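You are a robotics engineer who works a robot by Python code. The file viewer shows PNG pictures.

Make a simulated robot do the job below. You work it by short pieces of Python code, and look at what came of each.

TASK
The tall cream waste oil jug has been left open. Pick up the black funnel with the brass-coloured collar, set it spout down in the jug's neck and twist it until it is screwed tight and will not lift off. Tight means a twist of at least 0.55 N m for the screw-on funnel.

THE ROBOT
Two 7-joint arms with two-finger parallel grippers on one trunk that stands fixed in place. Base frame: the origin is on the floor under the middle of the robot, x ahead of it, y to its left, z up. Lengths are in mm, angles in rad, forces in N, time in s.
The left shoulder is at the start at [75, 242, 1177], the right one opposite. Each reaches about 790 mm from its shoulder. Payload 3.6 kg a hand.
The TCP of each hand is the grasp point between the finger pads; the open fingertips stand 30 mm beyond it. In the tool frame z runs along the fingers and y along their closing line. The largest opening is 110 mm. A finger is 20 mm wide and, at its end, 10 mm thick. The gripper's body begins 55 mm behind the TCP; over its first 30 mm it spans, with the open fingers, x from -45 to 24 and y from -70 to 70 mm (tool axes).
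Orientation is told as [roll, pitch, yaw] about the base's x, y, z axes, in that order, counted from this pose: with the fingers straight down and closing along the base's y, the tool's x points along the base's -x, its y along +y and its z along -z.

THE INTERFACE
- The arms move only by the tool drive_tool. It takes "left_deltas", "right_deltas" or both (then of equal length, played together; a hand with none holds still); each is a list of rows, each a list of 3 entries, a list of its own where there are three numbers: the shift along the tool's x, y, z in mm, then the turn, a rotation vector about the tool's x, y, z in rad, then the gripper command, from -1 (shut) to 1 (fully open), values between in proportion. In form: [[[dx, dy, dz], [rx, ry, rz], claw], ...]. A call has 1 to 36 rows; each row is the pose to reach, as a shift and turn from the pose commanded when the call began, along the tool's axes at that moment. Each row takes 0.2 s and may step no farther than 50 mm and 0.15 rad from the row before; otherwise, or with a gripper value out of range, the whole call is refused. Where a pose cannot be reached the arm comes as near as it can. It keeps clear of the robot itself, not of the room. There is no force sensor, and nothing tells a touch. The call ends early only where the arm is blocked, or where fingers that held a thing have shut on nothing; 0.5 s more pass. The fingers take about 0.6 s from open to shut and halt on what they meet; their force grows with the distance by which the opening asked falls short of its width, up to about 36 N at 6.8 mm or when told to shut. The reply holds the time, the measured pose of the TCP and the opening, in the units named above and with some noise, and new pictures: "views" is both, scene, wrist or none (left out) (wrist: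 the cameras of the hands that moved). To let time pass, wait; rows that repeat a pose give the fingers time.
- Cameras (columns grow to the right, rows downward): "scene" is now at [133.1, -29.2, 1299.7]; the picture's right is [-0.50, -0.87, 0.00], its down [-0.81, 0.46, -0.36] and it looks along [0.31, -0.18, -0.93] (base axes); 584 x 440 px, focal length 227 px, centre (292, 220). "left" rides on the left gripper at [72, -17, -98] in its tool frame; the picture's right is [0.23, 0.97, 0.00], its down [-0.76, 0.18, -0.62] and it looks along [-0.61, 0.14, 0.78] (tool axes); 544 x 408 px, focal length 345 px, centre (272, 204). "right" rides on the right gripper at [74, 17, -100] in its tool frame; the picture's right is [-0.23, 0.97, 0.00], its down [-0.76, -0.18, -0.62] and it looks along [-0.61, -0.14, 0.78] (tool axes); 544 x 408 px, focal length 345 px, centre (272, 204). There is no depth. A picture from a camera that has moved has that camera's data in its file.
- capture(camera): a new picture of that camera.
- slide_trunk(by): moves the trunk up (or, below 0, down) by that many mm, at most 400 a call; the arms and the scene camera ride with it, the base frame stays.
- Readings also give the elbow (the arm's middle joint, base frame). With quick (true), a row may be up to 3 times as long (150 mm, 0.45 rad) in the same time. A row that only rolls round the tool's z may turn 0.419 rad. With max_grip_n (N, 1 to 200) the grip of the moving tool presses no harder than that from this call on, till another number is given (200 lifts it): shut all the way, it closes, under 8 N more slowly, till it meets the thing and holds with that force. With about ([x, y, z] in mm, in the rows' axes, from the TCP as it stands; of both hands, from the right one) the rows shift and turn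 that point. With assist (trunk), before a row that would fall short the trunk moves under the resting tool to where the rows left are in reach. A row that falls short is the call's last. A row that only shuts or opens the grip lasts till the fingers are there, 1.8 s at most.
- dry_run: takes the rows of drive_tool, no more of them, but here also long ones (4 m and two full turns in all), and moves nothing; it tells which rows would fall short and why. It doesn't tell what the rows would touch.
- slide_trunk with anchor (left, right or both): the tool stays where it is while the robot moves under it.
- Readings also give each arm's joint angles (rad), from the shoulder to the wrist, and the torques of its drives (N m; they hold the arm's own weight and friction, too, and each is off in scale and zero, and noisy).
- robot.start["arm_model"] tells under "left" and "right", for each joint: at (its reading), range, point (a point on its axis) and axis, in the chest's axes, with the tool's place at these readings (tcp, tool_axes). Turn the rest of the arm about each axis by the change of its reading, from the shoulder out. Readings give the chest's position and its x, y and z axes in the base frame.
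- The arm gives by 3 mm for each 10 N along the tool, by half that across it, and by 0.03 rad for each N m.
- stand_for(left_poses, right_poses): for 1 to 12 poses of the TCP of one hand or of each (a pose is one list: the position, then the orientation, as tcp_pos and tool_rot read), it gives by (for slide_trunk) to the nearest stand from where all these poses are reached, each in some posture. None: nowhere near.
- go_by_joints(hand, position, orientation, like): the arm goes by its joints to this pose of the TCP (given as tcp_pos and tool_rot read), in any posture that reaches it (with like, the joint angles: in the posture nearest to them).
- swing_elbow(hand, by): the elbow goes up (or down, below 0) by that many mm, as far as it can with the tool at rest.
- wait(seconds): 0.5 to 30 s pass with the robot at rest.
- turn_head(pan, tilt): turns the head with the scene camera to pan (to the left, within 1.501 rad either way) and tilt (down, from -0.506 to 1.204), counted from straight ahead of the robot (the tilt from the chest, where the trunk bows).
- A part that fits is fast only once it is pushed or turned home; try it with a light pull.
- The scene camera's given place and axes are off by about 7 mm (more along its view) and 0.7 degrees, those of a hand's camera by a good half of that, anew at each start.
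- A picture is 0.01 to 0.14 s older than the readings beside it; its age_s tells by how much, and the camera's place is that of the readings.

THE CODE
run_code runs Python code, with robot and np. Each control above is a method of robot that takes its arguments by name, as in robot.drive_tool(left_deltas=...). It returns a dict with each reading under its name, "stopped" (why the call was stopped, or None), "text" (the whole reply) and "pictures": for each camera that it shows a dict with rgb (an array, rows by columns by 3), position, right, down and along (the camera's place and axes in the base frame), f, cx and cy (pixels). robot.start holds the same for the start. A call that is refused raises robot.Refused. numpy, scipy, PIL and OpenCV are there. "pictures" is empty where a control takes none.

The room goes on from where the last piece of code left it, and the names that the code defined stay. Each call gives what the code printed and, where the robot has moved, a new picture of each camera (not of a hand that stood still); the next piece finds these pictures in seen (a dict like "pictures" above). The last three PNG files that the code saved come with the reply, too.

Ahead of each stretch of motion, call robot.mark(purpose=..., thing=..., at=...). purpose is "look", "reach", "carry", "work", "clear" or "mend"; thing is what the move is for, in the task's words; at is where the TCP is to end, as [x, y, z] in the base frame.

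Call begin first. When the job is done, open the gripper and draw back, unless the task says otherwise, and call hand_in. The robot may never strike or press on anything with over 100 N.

Request:
begin()

```text
The code runs in /workdir/runs/start0.
clock: 0.0
left_tcp_pos: [519.9, 355.2, 840.9]
left_tool_rot: [-0.002, 0.0, 0.0]
left_width: 109.9
left_joint angles: [1.295, 0.942, -1.403, 1.487, 1.826, -1.637, 1.038]
left_joint torques: [14.34, 3.33, 2.98, 2.16, 0.02, -0.12, -0.08]
left_elbow: [264.3, 476.6, 1091.9]
right_tcp_pos: [300.5, -366.7, 805.9]
right_tool_rot: [-0.001, 0.002, 0.002]
right_width: 110.2
right_joint angles: [0.428, 1.433, -0.906, 2.239, 1.443, -1.401, 1.253]
right_joint torques: [5.68, 9.53, 4.68, 2.37, 0.04, 0.05, 0.1]
right_elbow: [108.0, -545.7, 1119.4]
trunk travel left (down, up): [-293.0, 470.0]
chest position: [56.0, 0.3, 1180.1]
chest axes: [[0.9881, -0.0002, -0.1541], [0.0002, 1.0, 0.0], [0.1541, -0.0001, 0.9881]]
head pan, tilt: [-0.518, 1.201]
at 0 s; pictures: scene, right, left
```

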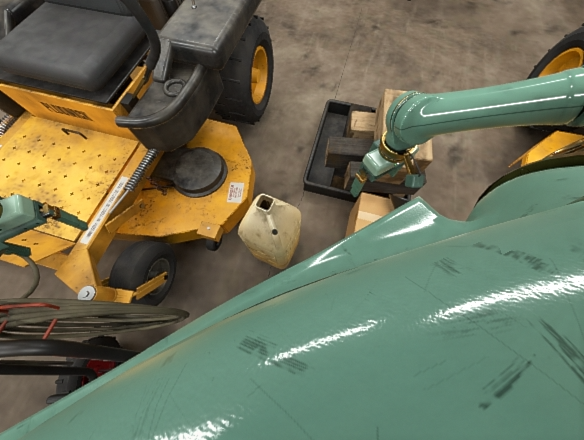

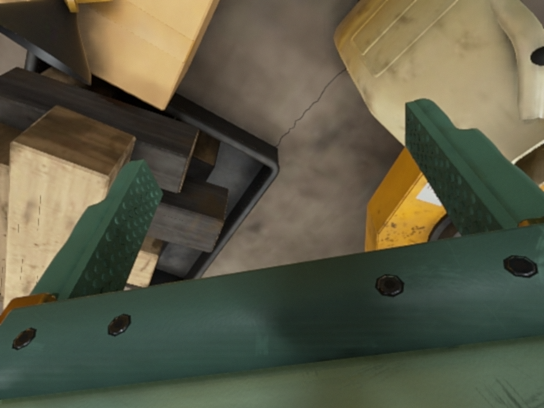

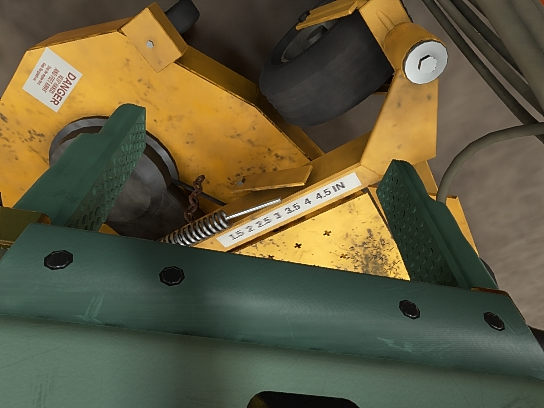

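```python
from PIL import Image
s=robot.start
print(s.keys())
for k,p in s['pictures'].items():
    print(k,{a:b for a,b in p.items() if a!='rgb'})
print(s['arm_model'])
def save(p,name,box=None,sc=2):
    im=Image.fromarray(p['rgb'] if isinstance(p,dict) else p)
    if box: im=im.crop(box)
    im=im.resize((int(im.width*sc),int(im.height*sc)),Image.LANCZOS); im.save(name)
save(s['pictures']['scene'],'a.png',(200,60,480,290),4)
save(s['pictures']['right'],'b.png')
```

```text
dict_keys(['stopped', 'text', 'clock', 'left_tcp_pos', 'left_tool_rot', 'left_width', 'left_joint angles', 'left_joint torques', 'left_elbow', 'right_tcp_pos', 'right_tool_rot', 'right_width', 'right_joint angles', 'right_joint torques', 'right_elbow', 'trunk travel left (down, up)', 'chest position', 'chest axes', 'head pan, tilt', 'pictures', 'arm_model'])
scene {'position': array([ 133.1,  -29.2, 1299.7]), 'right': array([-4.955e-01, -8.686e-01,  2.000e-04]), 'down': array([-0.8098,  0.4618, -0.362 ]), 'along': array([ 0.3143, -0.1795, -0.9322]), 'f': 227.3, 'cx': 292.0, 'cy': 220.0, 'age_s': 0.024}
right {'position': array([ 227.1, -349.1,  906.9]), 'right': array([2.262e-01, 9.741e-01, 3.000e-04]), 'down': array([ 0.7618, -0.1771,  0.6232]), 'along': array([ 0.607 , -0.1407, -0.7821]), 'f': 345.4, 'cx': 272.0, 'cy': 204.0, 'age_s': 0.047}
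left {'position': array([447.8, 337.5, 938.9]), 'right': array([-2.261e-01,  9.742e-01,  5.000e-04]), 'down': array([0.7616, 0.1764, 0.6236]), 'along': array([ 0.6074,  0.1413, -0.7818]), 'f': 345.4, 'cx': 272.0, 'cy': 204.0, 'age_s': 0.038}
{'left': {'at': [1.29521, 0.94213, -1.4029, 1.4865, 1.82561, -1.63729, 1.0383], 'range': [[-1.15192, 2.96706], [-0.40143, 2.56563], [-2.56563, 2.56563], [0.03491, 2.51327], [-2.86234, 2.86234], [-2.86234, 2.86234], [-3.00197, 3.00197]], 'point': [[19.4, 173.7, 0.2], [19.4, 241.7, 0.2], [72.4, 317.4, -14.8], [219.7, 477.2, -51.3], [313.2, 455.1, -62.2], [481.1, 355.3, -75.7], [489.6, 355.4, -130.0]], 'axis': [[0.0, -1.0, 0.0], [0.2717, 0.0, 0.9624], [-0.5659, -0.8088, 0.1598], [-0.1378, -0.0983, -0.9856], [-0.8576, 0.5096, 0.0691], [-0.8141, -0.4399, 0.3792], [-0.1541, -0.0002, 0.9881]], 'slides': [False, False, False, False, False, False, False], 'tcp': [510.4, 355.4, -263.4], 'tool_axes': [[-0.9881, -0.0002, -0.1541], [-0.0002, 1.0, 0.0001], [0.1541, 0.0002, -0.9881]]}, 'right': {'at': [0.42778, 1.43344, -0.9067, 2.23961, 1.44339, -1.40185, 1.25402], 'range': [[-1.15192, 2.96706], [-0.40143, 2.56563], [-2.56563, 2.56563], [0.03491, 2.51327], [-2.86234, 2.86234], [-2.86234, 2.86234], [-3.00197, 3.00197]], 'point': [[19.4, -173.6, 0.2], [19.4, -241.7, 0.2], [24.7, -334.4, -11.5], [63.0, -547.6, -51.9], [141.0, -503.9, -88.6], [270.0, -367.0, -143.2], [278.4, -367.0, -197.5]], 'axis': [[0.0, -1.0, 0.0], [-0.9097, 0.0, -0.4153], [0.0569, -0.9906, -0.1246], [0.4627, -0.0844, 0.8825], [0.6588, 0.6989, -0.2786], [0.8899, -0.2698, -0.3678], [0.1536, -0.0002, -0.9881]], 'slides': [False, False, False, False, False, False, False], 'tcp': [299.2, -367.1, -330.9], 'tool_axes': [[-0.9881, -0.0001, -0.1536], [-0.0001, 1.0, -0.0002], [0.1536, -0.0002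, -0.9881]]}}
at 0 s; pictures: a.png, b.png
```

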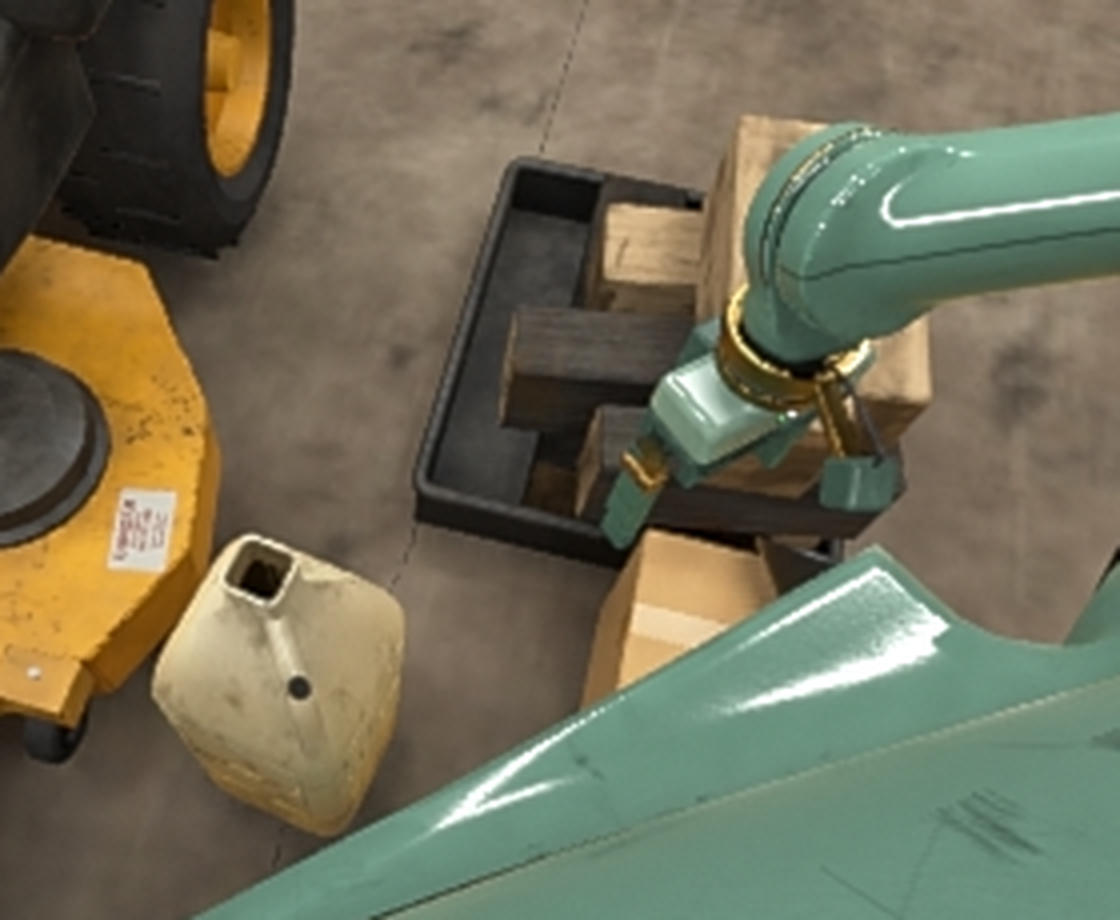

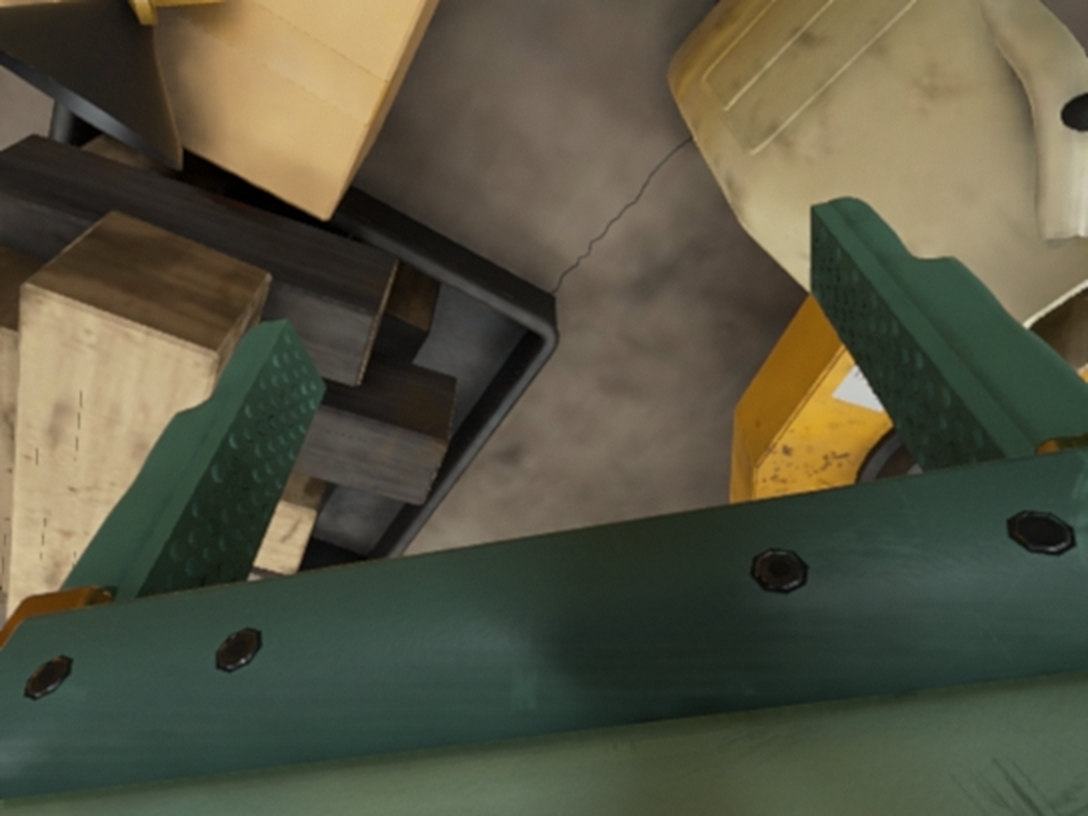

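```python
def ray(p,u,v):
    d=p['along']+(u-p['cx'])/p['f']*p['right']+(v-p['cy'])/p['f']*p['down']
    return np.array(p['position'],float),d/np.linalg.norm(d)
def tri(*obs):
    A=np.zeros((3,3));b=np.zeros(3);R=[]
    for p,u,v in obs:
        o,d=ray(p,u,v);M=np.eye(3)-np.outer(d,d);A+=M;b+=M@o;R.append((o,M))
    x=np.linalg.solve(A,b)
    return x.round(1),[round(float(np.linalg.norm(M@(x-o))),1) for o,M in R]
def atz(p,u,v,z):
    o,d=ray(p,u,v);return (o+d*(z-o[2])/d[2]).round(1)
def proj(p,X):
    d=np.array(X,float)-p['position'];z=d@p['along']
    return np.stack([p['cx']+p['f']*(d@p['right'])/z,p['cy']+p['f']*(d@p['down'])/z],-1)
S0=s['pictures']['scene'];R0=s['pictures']['right']
print('funnel corner',tri((S0,389.5,194),(R0,91,84)))
print('box corner',tri((S0,362,192.5),(R0,164,110)))
print('tray corner',tri((S0,304.5,182),(R0,277,168)))
print('jug vent',tri((S0,274.7,232),(R0,540,56)))
c=robot.capture('scene');print(c.keys())
save(S0,'a.png',(225,180,320,280),10)
save(R0,'b.png',(0,0,200,130),6)
save(S0,'c.png',(335,170,445,250),10)
```

```text
funnel corner (array([ 349. , -684.3,  337.1]), [5.7, 5.7])
box corner (array([ 433.2, -602.3,  293.2]), [6.0, 6.0])
tray corner (array([ 711. , -445.3,  122.3]), [7.5, 7.5])
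jug vent (array([ 386.7, -101.7,  531. ]), [3.6, 3.6])
Traceback (most recent call last):
  File "code2", line 21, in <module>
    c=robot.capture('scene');print(c.keys())
TypeError: Robot.__getattr__.<locals>.call() takes 0 positional arguments but 1 was given
at 0 s; pictures: none, as the robot has not moved
```

```python
save(S0,'a.png',(225,180,320,280),10)
save(R0,'b.png',(0,0,200,130),6)
save(S0,'c.png',(335,170,445,250),10)
```

```text
at 0 s; pictures: a.png, b.png, c.png
```

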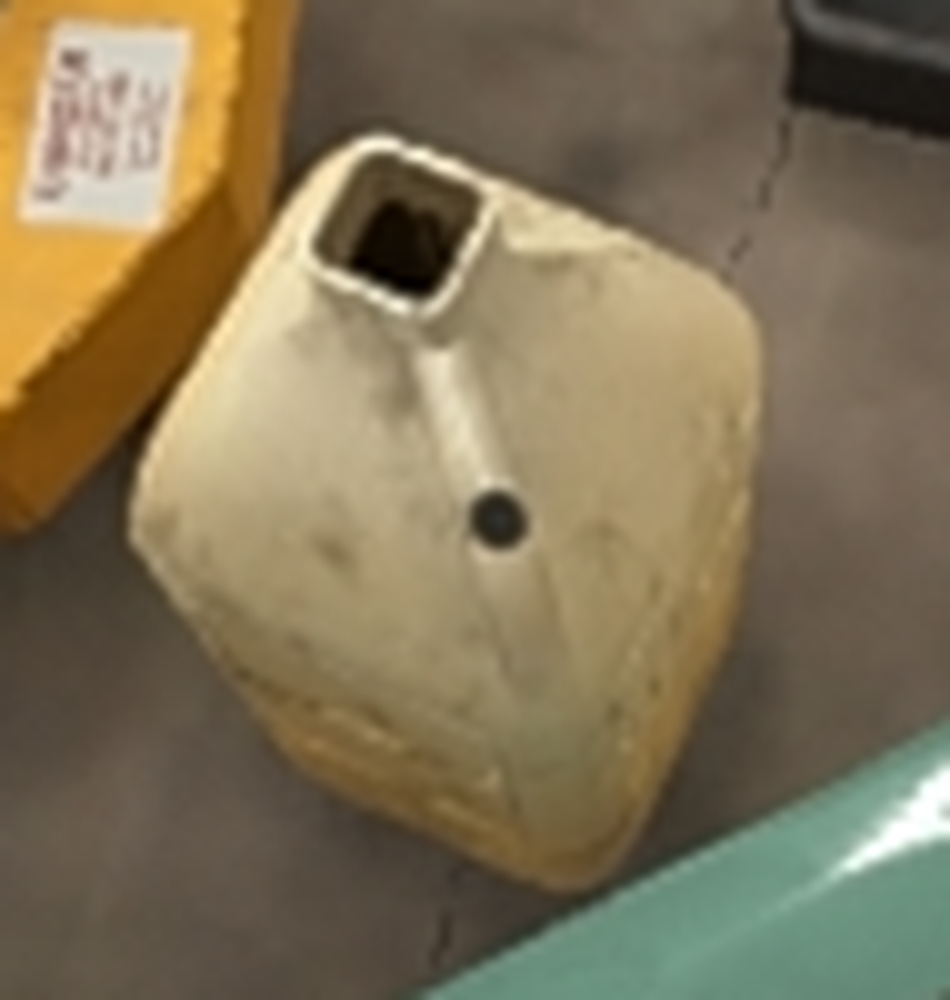

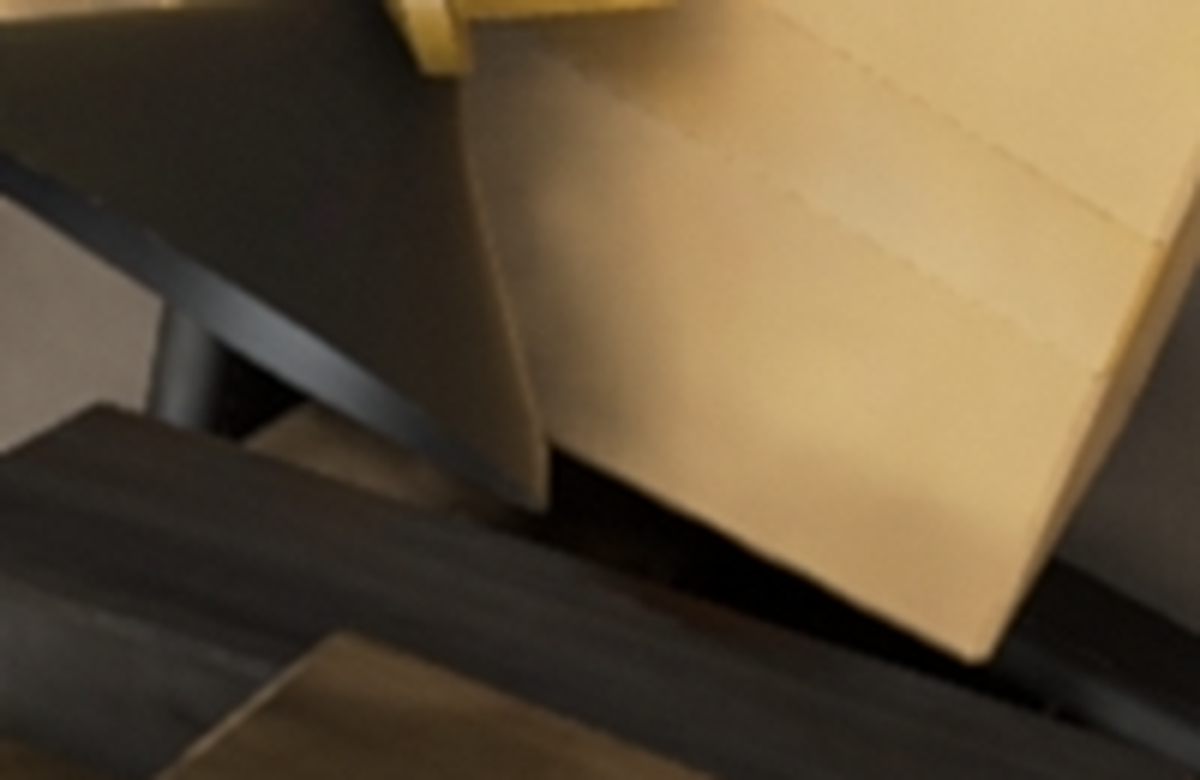

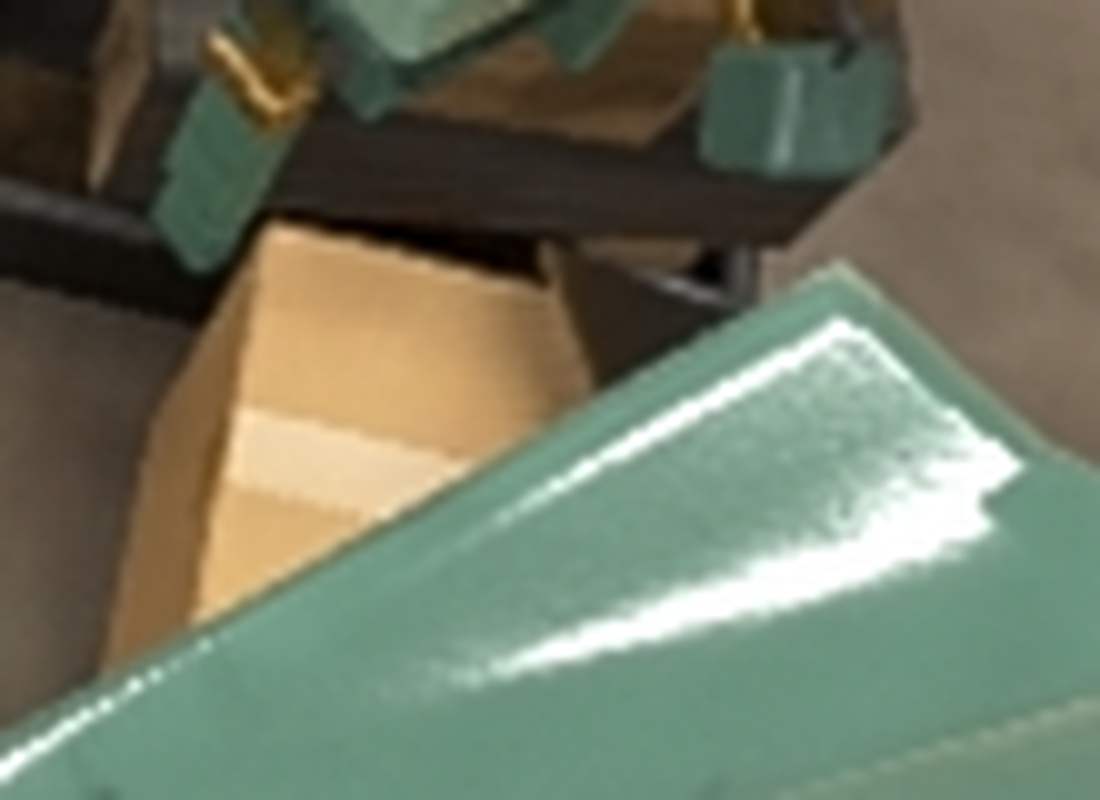

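```python
for P in ([[270,-660,350,0,0,0]],[[270,-660,350,-0.5,0,0]],[[480,-115,680,0,0,0]],[[270,-600,500,0,0,0]]):
    try: print(robot.stand_for(right_poses=P)['text'])
    except Exception as e: print(e)
robot.mark(purpose='look',thing='room under the left arm, before lowering the trunk',at=[300,-367,806])
r=robot.turn_head(pan=0.6,tilt=1.0);print(r['text']);S1=r['pictures']['scene']
save(S1,'a.png')
```

```text
by: None
by: -200.0
by: -100.0
by: -200.0
clock: 1.8
left_tcp_pos: [519.9, 355.3, 840.9]
left_tool_rot: [-0.002, 0.0, 0.0]
left_width: 109.9
left_joint angles: [1.295, 0.942, -1.403, 1.487, 1.826, -1.637, 1.038]
left_joint torques: [14.39, 3.46, 3.25, 2.26, 0.09, -0.04, -0.04]
left_elbow: [264.3, 476.6, 1091.9]
right_tcp_pos: [300.5, -366.6, 805.9]
right_tool_rot: [-0.001, 0.002, 0.002]
right_width: 110.2
right_joint angles: [0.428, 1.433, -0.906, 2.239, 1.443, -1.401, 1.253]
right_joint torques: [5.56, 9.48, 4.92, 1.93, 0.05, 0.06, 0.05]
right_elbow: [108.0, -545.7, 1119.4]
trunk travel left (down, up): [-293.0, 470.0]
chest position: [56.0, 0.3, 1180.1]
chest axes: [[0.9881, 0.0, -0.1541], [0.0, 1.0, 0.0], [0.1541, 0.0, 0.9881]]
head pan, tilt: [0.599, 1.0]
at 2 s; pictures: scene, a.png
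```

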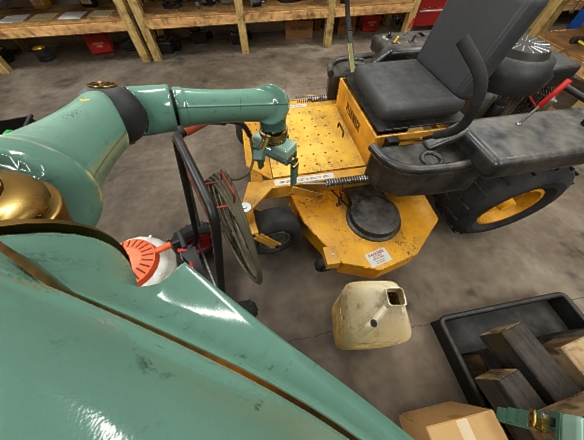

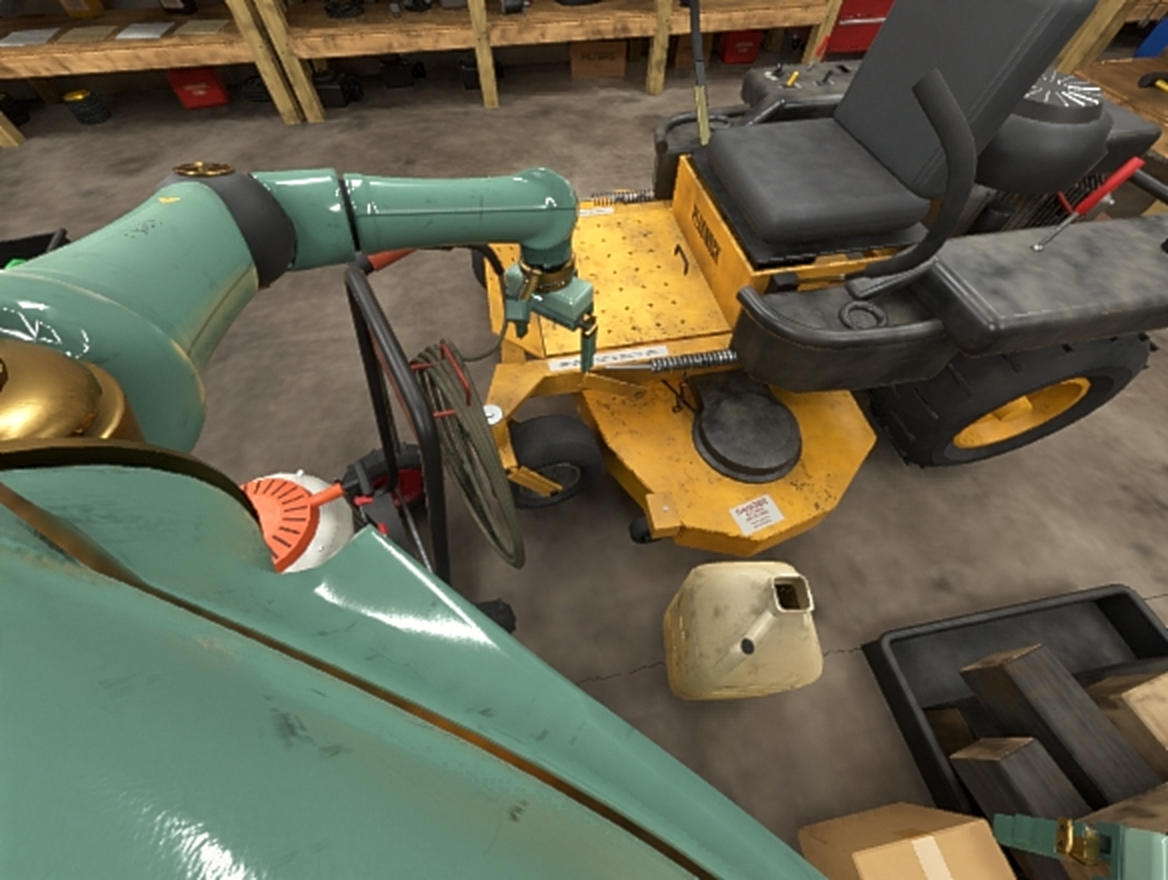

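```python
print({a:b for a,b in S1.items() if a!='rgb'})
save(S0,'a.png',(0,240,200,420),6)
save(S1,'b.png',(140,110,300,320),6)
save(s['pictures']['left'],'c.png',None,2)
```

```text
{'position': array([ 143.1,   41.7, 1313. ]), 'right': array([ 5.635e-01, -8.261e-01, -3.000e-04]), 'down': array([-0.6956, -0.4742, -0.5397]), 'along': array([ 0.4457,  0.3043, -0.8419]), 'f': 227.3, 'cx': 292.0, 'cy': 220.0, 'age_s': 0.045}
at 2 s; pictures: a.png, b.png, c.png
```

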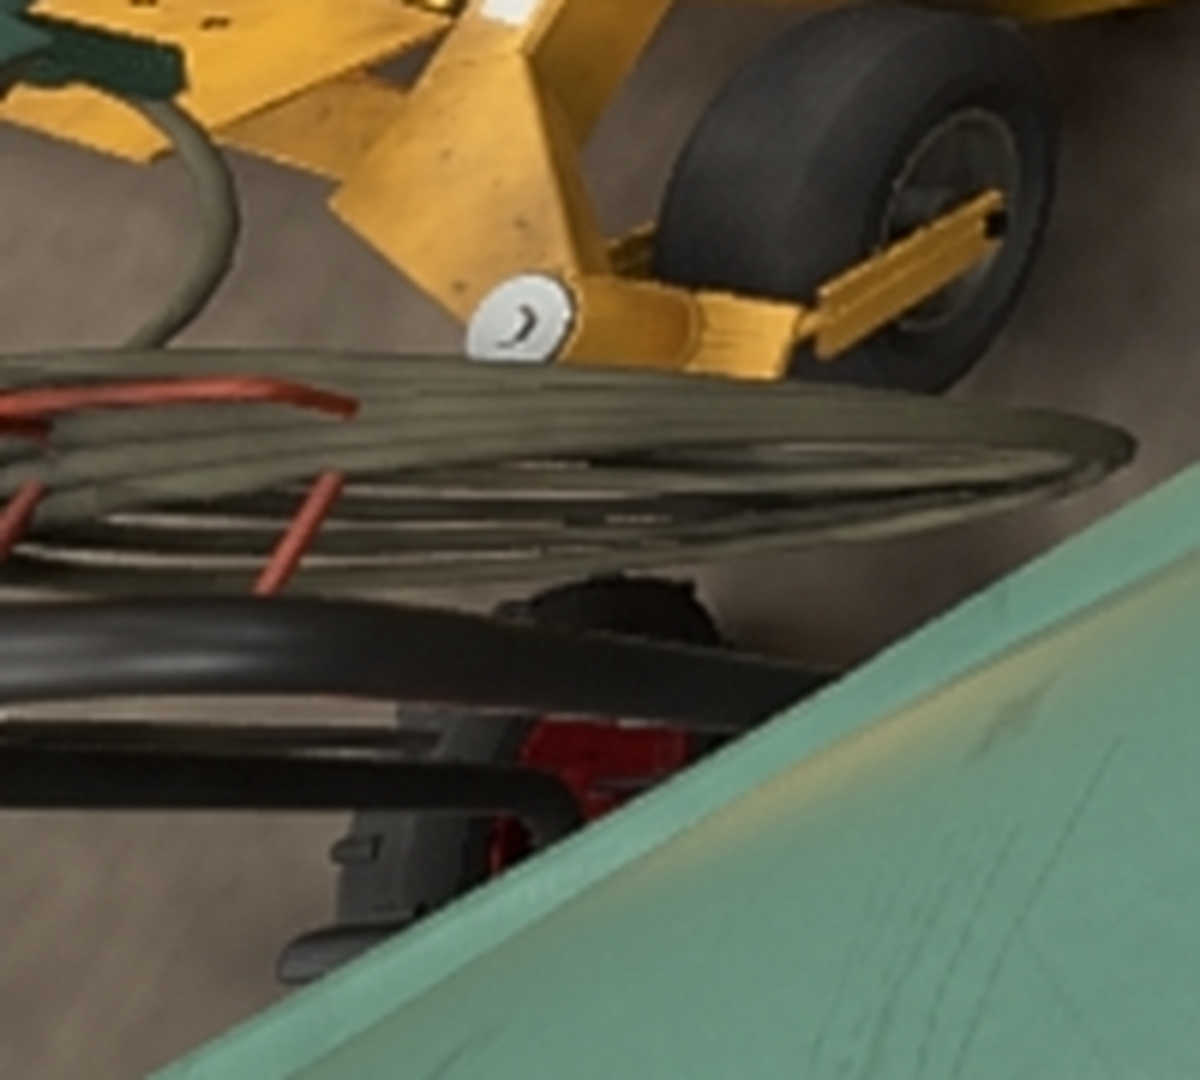

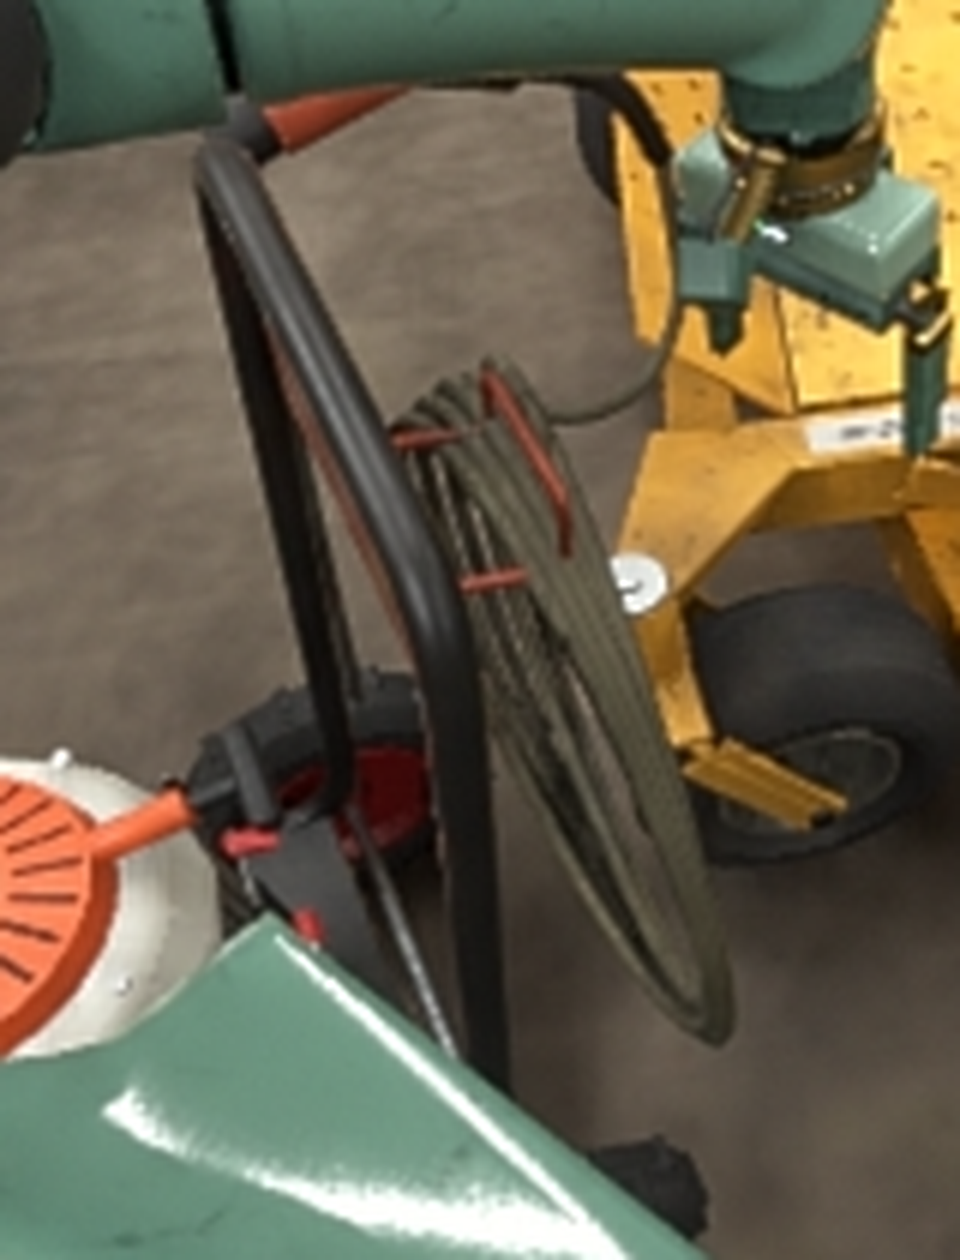

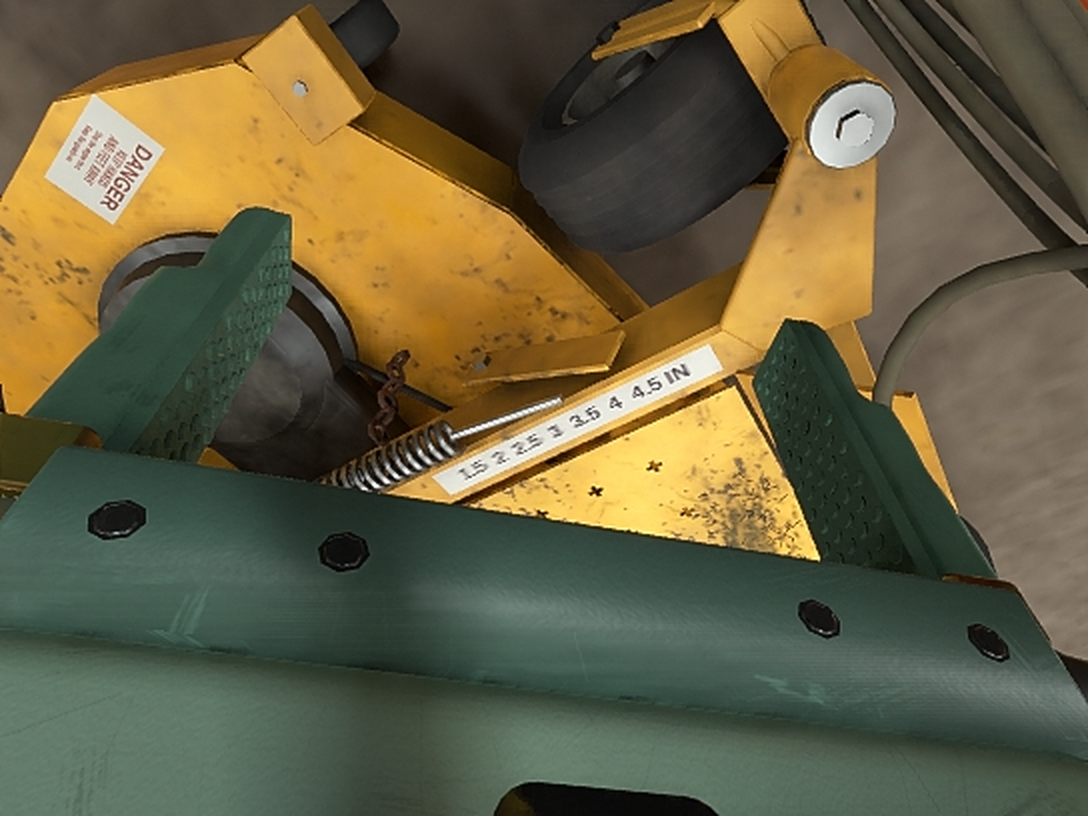

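```python
L0=s['pictures']['left']
print('caster cap 2 head',tri((S0,521/6,240+322/6),(S1,140+634/6,110+586/6)))
print('caster cap 3',tri((S0,521/6,240+322/6),(S1,140+634/6,110+586/6),(L0,427,65)))
print('hook',tri((S0,355/6,240+410/6),(S1,140+566/6,110+553/6)))
print('hook2',tri((S0,335/6,240+478/6),(S1,140+524/6,110+576/6)))
print('handle corner',tri((S0,330/6,240+645/6),(S1,140+435/6,110+600/6)))
print('vent',tri((S0,274.9,232),(S1,374,323.5),(R0,540,56)))
print('neck',tri((S0,265.3,202.7),(S1,396,296.5)))
for z in (700,800,850,900,950):
    print(z,atz(S1,212,208,z),atz(S1,177,137,z),atz(S0,55,347,z))
for z in (500,520,540,560):print(z,atz(S0,265.3,202.7,z),atz(S1,396,296.5,z))
```

```text
caster cap 2 head (array([490.7, 511.4, 547.3]), [0.2, 0.2])
caster cap 3 (array([542.9, 584.7, 436.7]), [5.0, 4.8, 1.9])
hook (array([404.2, 445.3, 727.5]), [0.6, 0.6])
hook2 (array([373.3, 440.1, 746.4]), [0.2, 0.2])
handle corner (array([351.8, 519.9, 671.3]), [9.8, 9.8])
vent (array([ 382.9, -105.1,  537. ]), [4.4, 3.9, 4.8])
neck (array([ 451.3, -111.7,  638.7]), [0.9, 0.9])
700 [357.2 509.1 700. ] [537.3 893.1 700. ] [333.1 491.  700. ]
800 [322.3 432.8 800. ] [473.  754.2 800. ] [299.8 404.2 800. ]
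850 [304.8 394.7 850. ] [440.9 684.8 850. ] [283.1 360.9 850. ]
900 [287.4 356.6 900. ] [408.7 615.3 900. ] [266.4 317.5 900. ]
950 [269.9 318.5 950. ] [376.6 545.9 950. ] [249.7 274.1 950. ]
500 [ 516.9 -128.7  500. ] [ 515.9 -143.6  500. ]
520 [ 507.3 -126.3  520. ] [ 506.7 -139.   520. ]
540 [ 497.7 -123.8  540. ] [ 497.6 -134.5  540. ]
560 [ 488.1 -121.3  560. ] [ 488.4 -129.9  560. ]
at 2 s; pictures: none, as the robot has not moved
```

```python
robot.mark(purpose='look',thing='black funnel with the brass-coloured collar',at=[300,-367,806])
r=robot.turn_head(pan=-0.9,tilt=0.95);S2=r['pictures']['scene']
print({a:b for a,b in S2.items() if a!='rgb'})
save(S2,'a.png')
```

```text
{'position': array([ 130.1,  -60.8, 1316.9]), 'right': array([-7.837e-01, -6.211e-01,  3.000e-04]), 'down': array([-0.505 ,  0.6368, -0.5826]), 'along': array([ 0.3617, -0.4568, -0.8127]), 'f': 227.3, 'cx': 292.0, 'cy': 220.0, 'age_s': 0.018}
at 4 s; pictures: scene, a.png
```

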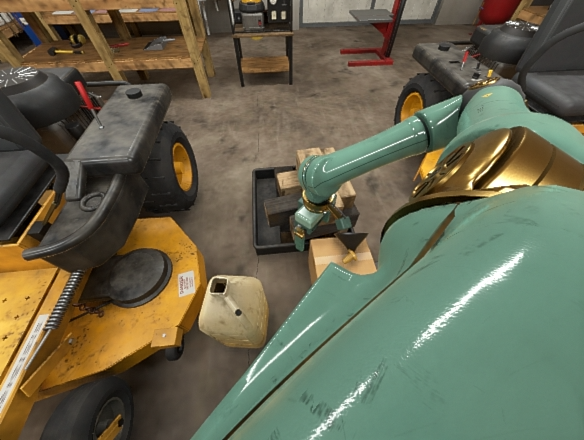

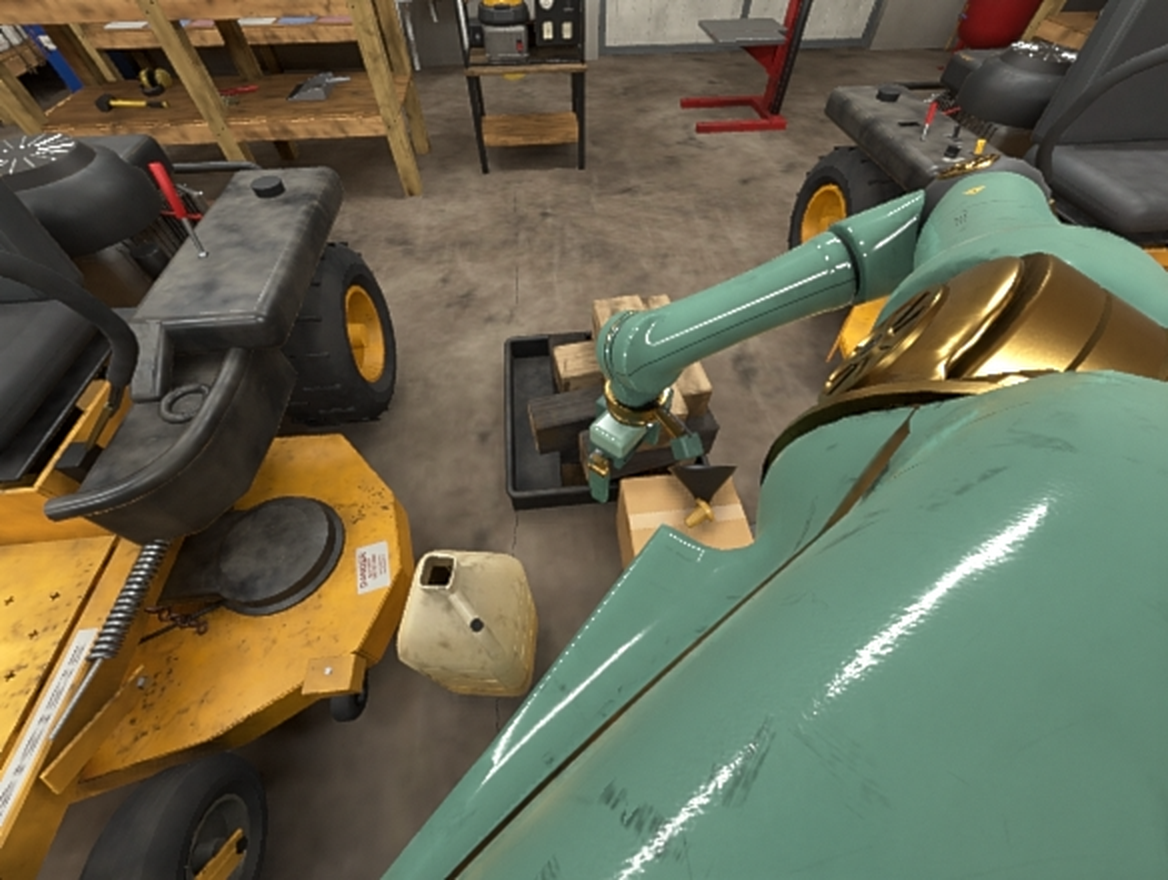

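```python
def cap(cam,n=6):
    ps=[robot.capture(camera=cam)['pictures'][cam] for i in range(n)]
    p=dict(ps[-1]);p['rgb']=np.mean([q['rgb'].astype(float) for q in ps],0).round().astype(np.uint8)
    for k in('position','right','down','along'):p[k]=np.mean([q[k] for q in ps],0)
    return p
c=robot.capture(camera='scene');print(c['text'])
S2=cap('scene',4)
save(S2,'a.png',(300,210,390,290),12)
save(S2,'b.png',(190,260,280,355),10)
print(tri((S2,335,233.3),(R0,91,84)), tri((S2,310.5,239),(R0,164,110)))
```

```text
taken
(array([ 345.7, -675.3,  351.2]), [5.8, 5.8]) (array([ 440.1, -608.1,  282.1]), [3.0, 3.0])
at 4 s; pictures: a.png, b.png
```

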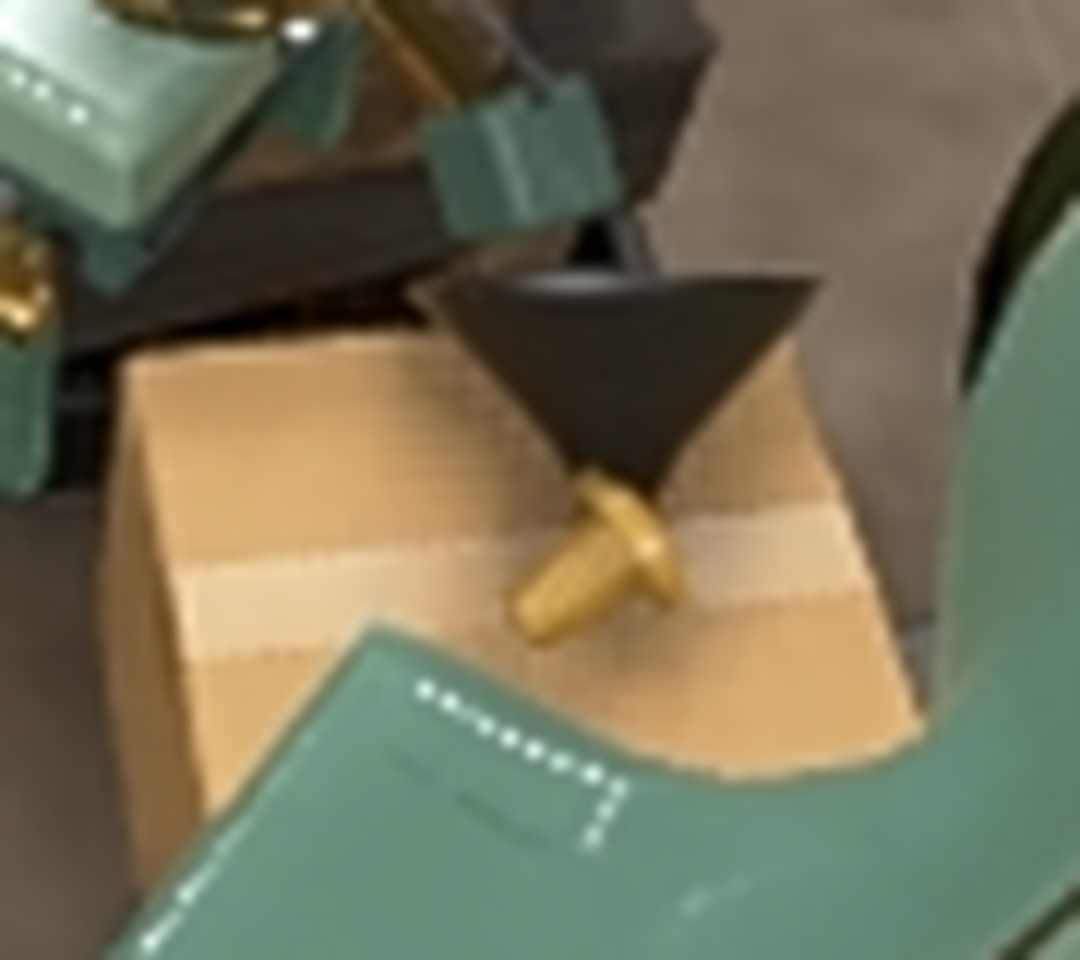

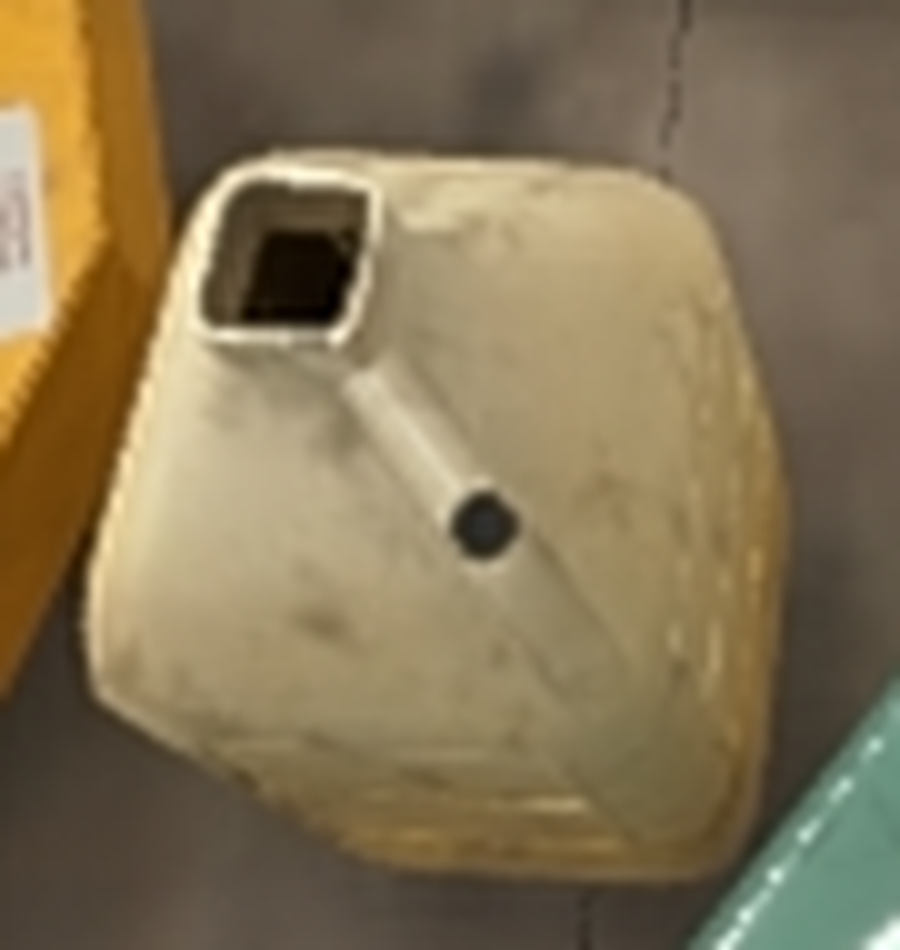

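```python
print(atz(S1,450,401.5,0),atz(S0,349.7,212,0),atz(S2,308.5,258,0))
for z in (250,280,300,320,350):
    print(z,atz(S1,494.5,411,z),atz(S0,362,192.3,z),atz(S2,310.5,239.5,z),atz(R0,164,110.5,z))
for z in (300,320,350,380):
    print(z,'tip',atz(S2,300+528/12,210+620/12,z),'collar',atz(S2,300+630/12,210+540/12,z),'rim',atz(S2,300+410/12,210+285/12,z),atz(S2,300+820/12,210+280/12,z))
print(atz(S2,254.5,252,0),atz(S1,431,322,0))
print('vent',tri((S0,274.9,232),(S1,374,323.5),(R0,540,56),(S2,238.3,312.5)))
```

```text
[ 433.9 -627.2    0. ] [ 439.9 -617.6    0. ] [ 449. -633.    0.]
250 [ 441.1 -639.4  250. ] [ 440.9 -624.1  250. ] [ 445.  -620.7  250. ] [ 455.1 -623.6  250. ]
280 [ 432.7 -620.1  280. ] [ 432.1 -607.1  280. ] [ 436.1 -605.   280. ] [ 444.7 -611.1  280. ]
300 [ 427.1 -607.3  300. ] [ 426.2 -595.8  300. ] [ 430.2 -594.5  300. ] [ 437.8 -602.7  300. ]
320 [ 421.5 -594.5  320. ] [ 420.4 -584.4  320. ] [ 424.3 -584.   320. ] [ 430.8 -594.3  320. ]
350 [ 413.  -575.3  350. ] [ 411.6 -567.4  350. ] [ 415.5 -568.2  350. ] [ 420.4 -581.8  350. ]
300 tip [ 229.5 -594.1  300. ] collar [ 215.  -651.4  300. ] rim [ 352.9 -700.6  300. ] [ 212.8 -815.   300. ]
320 tip [ 227.5 -583.6  320. ] collar [ 213.3 -639.8  320. ] rim [ 348.5 -688.1  320. ] [ 211.2 -800.2  320. ]
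350 tip [ 224.6 -567.9  350. ] collar [ 210.8 -622.4  350. ] rim [ 341.9 -669.2  350. ] [ 208.8 -777.9  350. ]
380 tip [ 221.6 -552.1  380. ] collar [ 208.3 -604.9  380. ] rim [ 335.4 -650.3  380. ] [ 206.3 -755.7  380. ]
[ 748.1 -450.3    0. ] [ 722.1 -459.2    0. ]
vent (array([ 383.6, -103.3,  535.4]), [3.0, 5.7, 5.0, 4.6])
at 4 s; pictures: none, as the robot has not moved
```

```python
for P in ([[215,-650,300,0,0,0]],[[215,-650,300,-0.3,0,0]],[[215,-650,300,-0.5,0,1.57]],[[215,-650,300,0,0,1.57]],[[215,-650,300,0,-0.4,1.57]],[[215,-650,300,0,0.4,1.57]],[[270,-700,400,0,0,0]],[[270,-700,400,0.5,0,0]],[[270,-700,400,1.0,0,0]],[[270,-700,400,-0.5,0,0]],[[500,-130,560,0,-1.57,0]],[[500,-130,560,0,-1.57,1.0]],[[500,-130,560,0,-1.0,1.0]]):
    try: print(P,robot.stand_for(right_poses=P)['text'])
    except Exception as e: print(e)
```

```text
[[215, -650, 300, 0, 0, 0]] by: None
[[215, -650, 300, -0.3, 0, 0]] by: None
[[215, -650, 300, -0.5, 0, 1.57]] by: None
[[215, -650, 300, 0, 0, 1.57]] by: None
[[215, -650, 300, 0, -0.4, 1.57]] by: None
[[215, -650, 300, 0, 0.4, 1.57]] by: None
[[270, -700, 400, 0, 0, 0]] by: None
[[270, -700, 400, 0.5, 0, 0]] by: None
[[270, -700, 400, 1.0, 0, 0]] by: None
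[[270, -700, 400, -0.5, 0, 0]] by: -200.0
[[500, -130, 560, 0, -1.57, 0]] by: -200.0
[[500, -130, 560, 0, -1.57, 1.0]] by: -200.0
[[500, -130, 560, 0, -1.0, 1.0]] by: -200.0
at 4 s; pictures: scene
```

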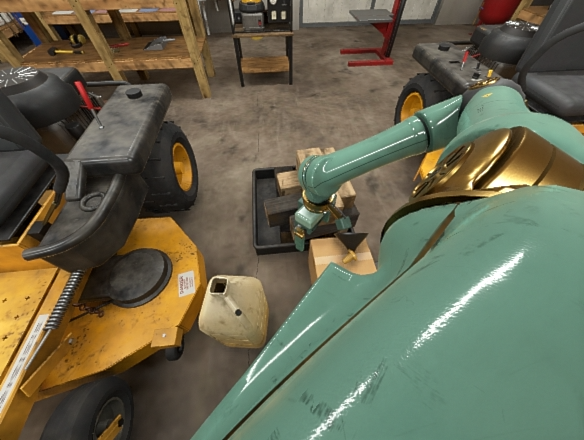

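```python
from scipy.spatial.transform import Rotation as Rot, Slerp
from scipy.optimize import least_squares
D0=np.diag([-1.,1,-1])
def Rm(rpy): return Rot.from_euler('xyz',rpy).as_matrix()@D0
def rpy(R): return Rot.from_matrix(R@D0).as_euler('xyz')
def rv(v): return Rot.from_rotvec(v).as_matrix()
def unit(v): v=np.array(v,float); return v/np.linalg.norm(v)
AM=s['arm_model']
def fk(q,st,h='right',full=False):
    m=AM[h];R=np.eye(3);t=np.zeros(3);pts=[]
    for i in range(7):
        p=np.array(m['point'][i]);a=unit(m['axis'][i]);pts.append(R@p+t)
        Ri=rv(a*(q[i]-m['at'][i]));t=t+R@(p-Ri@p);R=R@Ri
    C=np.array(st['chest axes']).T;c=np.array(st['chest position'])
    P=C@(R@np.array(m['tcp'])+t)+c;Rt=C@R@np.array(m['tool_axes']).T
    if full:return P,Rt,[C@p+c for p in pts]
    return P,Rt
st=r
print(fk(st['right_joint angles'],st,full=True))
def row(P0,R0_,P,R,g): return [(R0_.T@(np.array(P)-P0)).tolist(),Rot.from_matrix(R0_.T@R).as_rotvec().tolist(),float(g)]
Pc=np.array(st['right_tcp_pos']);Rc=Rm(st['right_tool_rot'])
for P,o in (([215,-650,300],[0,0,0]),([215,-650,300],[-0.5,0,0]),([215,-650,300],[-0.8,0,0])):
    print(robot.dry_run(right_deltas=[row(Pc,Rc,P,Rm(o),1)])['text'])
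```

```text
(array([ 301.1568182 , -366.74568702,  807.10567722]), array([[-1.00001105e+00, -4.09459385e-04,  8.69796248e-04],
       [-3.79578143e-04,  9.99999874e-01,  3.50011409e-04],
       [-8.69949094e-04,  3.67423666e-04, -1.00001107e+00]]), [array([  75.19996, -173.3    , 1177.30808]), array([  75.19996, -241.4    , 1177.30808]), array([  78.64767094, -334.09433949, 1164.89206631]), array([ 110.3137847 , -547.27288735, 1119.00384561]), array([ 181.79188423, -503.60165585, 1070.78619233]), array([ 300.96975804, -366.7502167 ,  997.07171504]), array([ 300.97711636, -366.71996492,  942.12341229])])
right hand would fall short: row 1 (row 1: the arm is stretched; short by 224.0 mm and 0.0 rad; the last pose is in reach with the trunk moved by -250.0 mm; with assist the robot looks for a place from which the rows are in reach)
right hand would fall short: row 1 (row 1: the arm is stretched; short by 202.0 mm and 0.175 rad; the last pose is in reach with the trunk moved by -250.0 mm; with assist the robot looks for a place from which the rows are in reach)
right hand would fall short: row 1 (row 1: the arm is stretched; short by 203.0 mm and 0.279 rad; the last pose is in reach with the trunk moved by -250.0 mm; with assist the robot looks for a place from which the rows are in reach)
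at 4 s; pictures: scene
```

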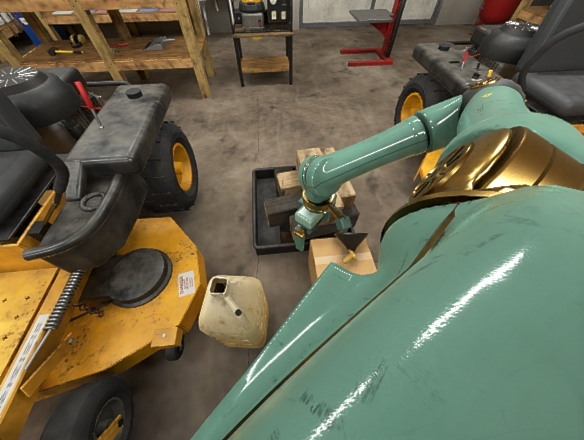

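```python
robot.mark(purpose='reach',thing='black funnel with the brass-coloured collar',at=[300,-367,676])
r=robot.turn_head(pan=0.0,tilt=1.0);S3=r['pictures']['scene']
r=robot.slide_trunk(by=-130,anchor='left');print(r['text']);st=r
S4=cap('scene',3)
print({a:b for a,b in S4.items() if a!='rgb'})
save(S3,'a.png');save(S4,'b.png')
```

```text
clock: 7.9
left_tcp_pos: [520.6, 355.4, 840.8]
left_tool_rot: [-0.002, 0.0, 0.0]
left_width: 109.9
left_joint angles: [1.656, 1.147, -1.342, 1.841, 2.15, -1.99, 1.339]
left_joint torques: [11.78, 1.79, 3.69, 0.86, -0.04, 0.02, -0.1]
left_elbow: [277.3, 513.0, 1017.7]
right_tcp_pos: [300.6, -366.5, 677.6]
right_tool_rot: [-0.001, 0.004, 0.002]
right_width: 110.2
right_joint angles: [0.236, 1.576, -0.728, 2.377, 1.288, -1.239, 1.318]
right_joint torques: [4.11, 9.7, 3.61, 2.08, 0.02, -0.06, 0.0]
right_elbow: [145.9, -554.7, 1026.3]
trunk travel left (down, up): [-163.0, 600.0]
chest position: [107.0, -0.9, 1051.2]
chest axes: [[0.9552, 0.0, -0.2958], [0.0, 1.0, 0.0], [0.2958, 0.0, 0.9552]]
head pan, tilt: [-0.002, 1.0]
{'position': array([ 2.2150e+02, -2.0000e-01,  1.1784e+03]), 'right': array([-0.0016, -1.    ,  0.    ]), 'down': array([-0.8414,  0.0014, -0.5405]), 'along': array([ 0.5405, -0.0009, -0.8414]), 'f': 227.3, 'cx': 292.0, 'cy': 220.0, 'age_s': 0.039}
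at 8 s; pictures: scene, right, a.png, b.png
```

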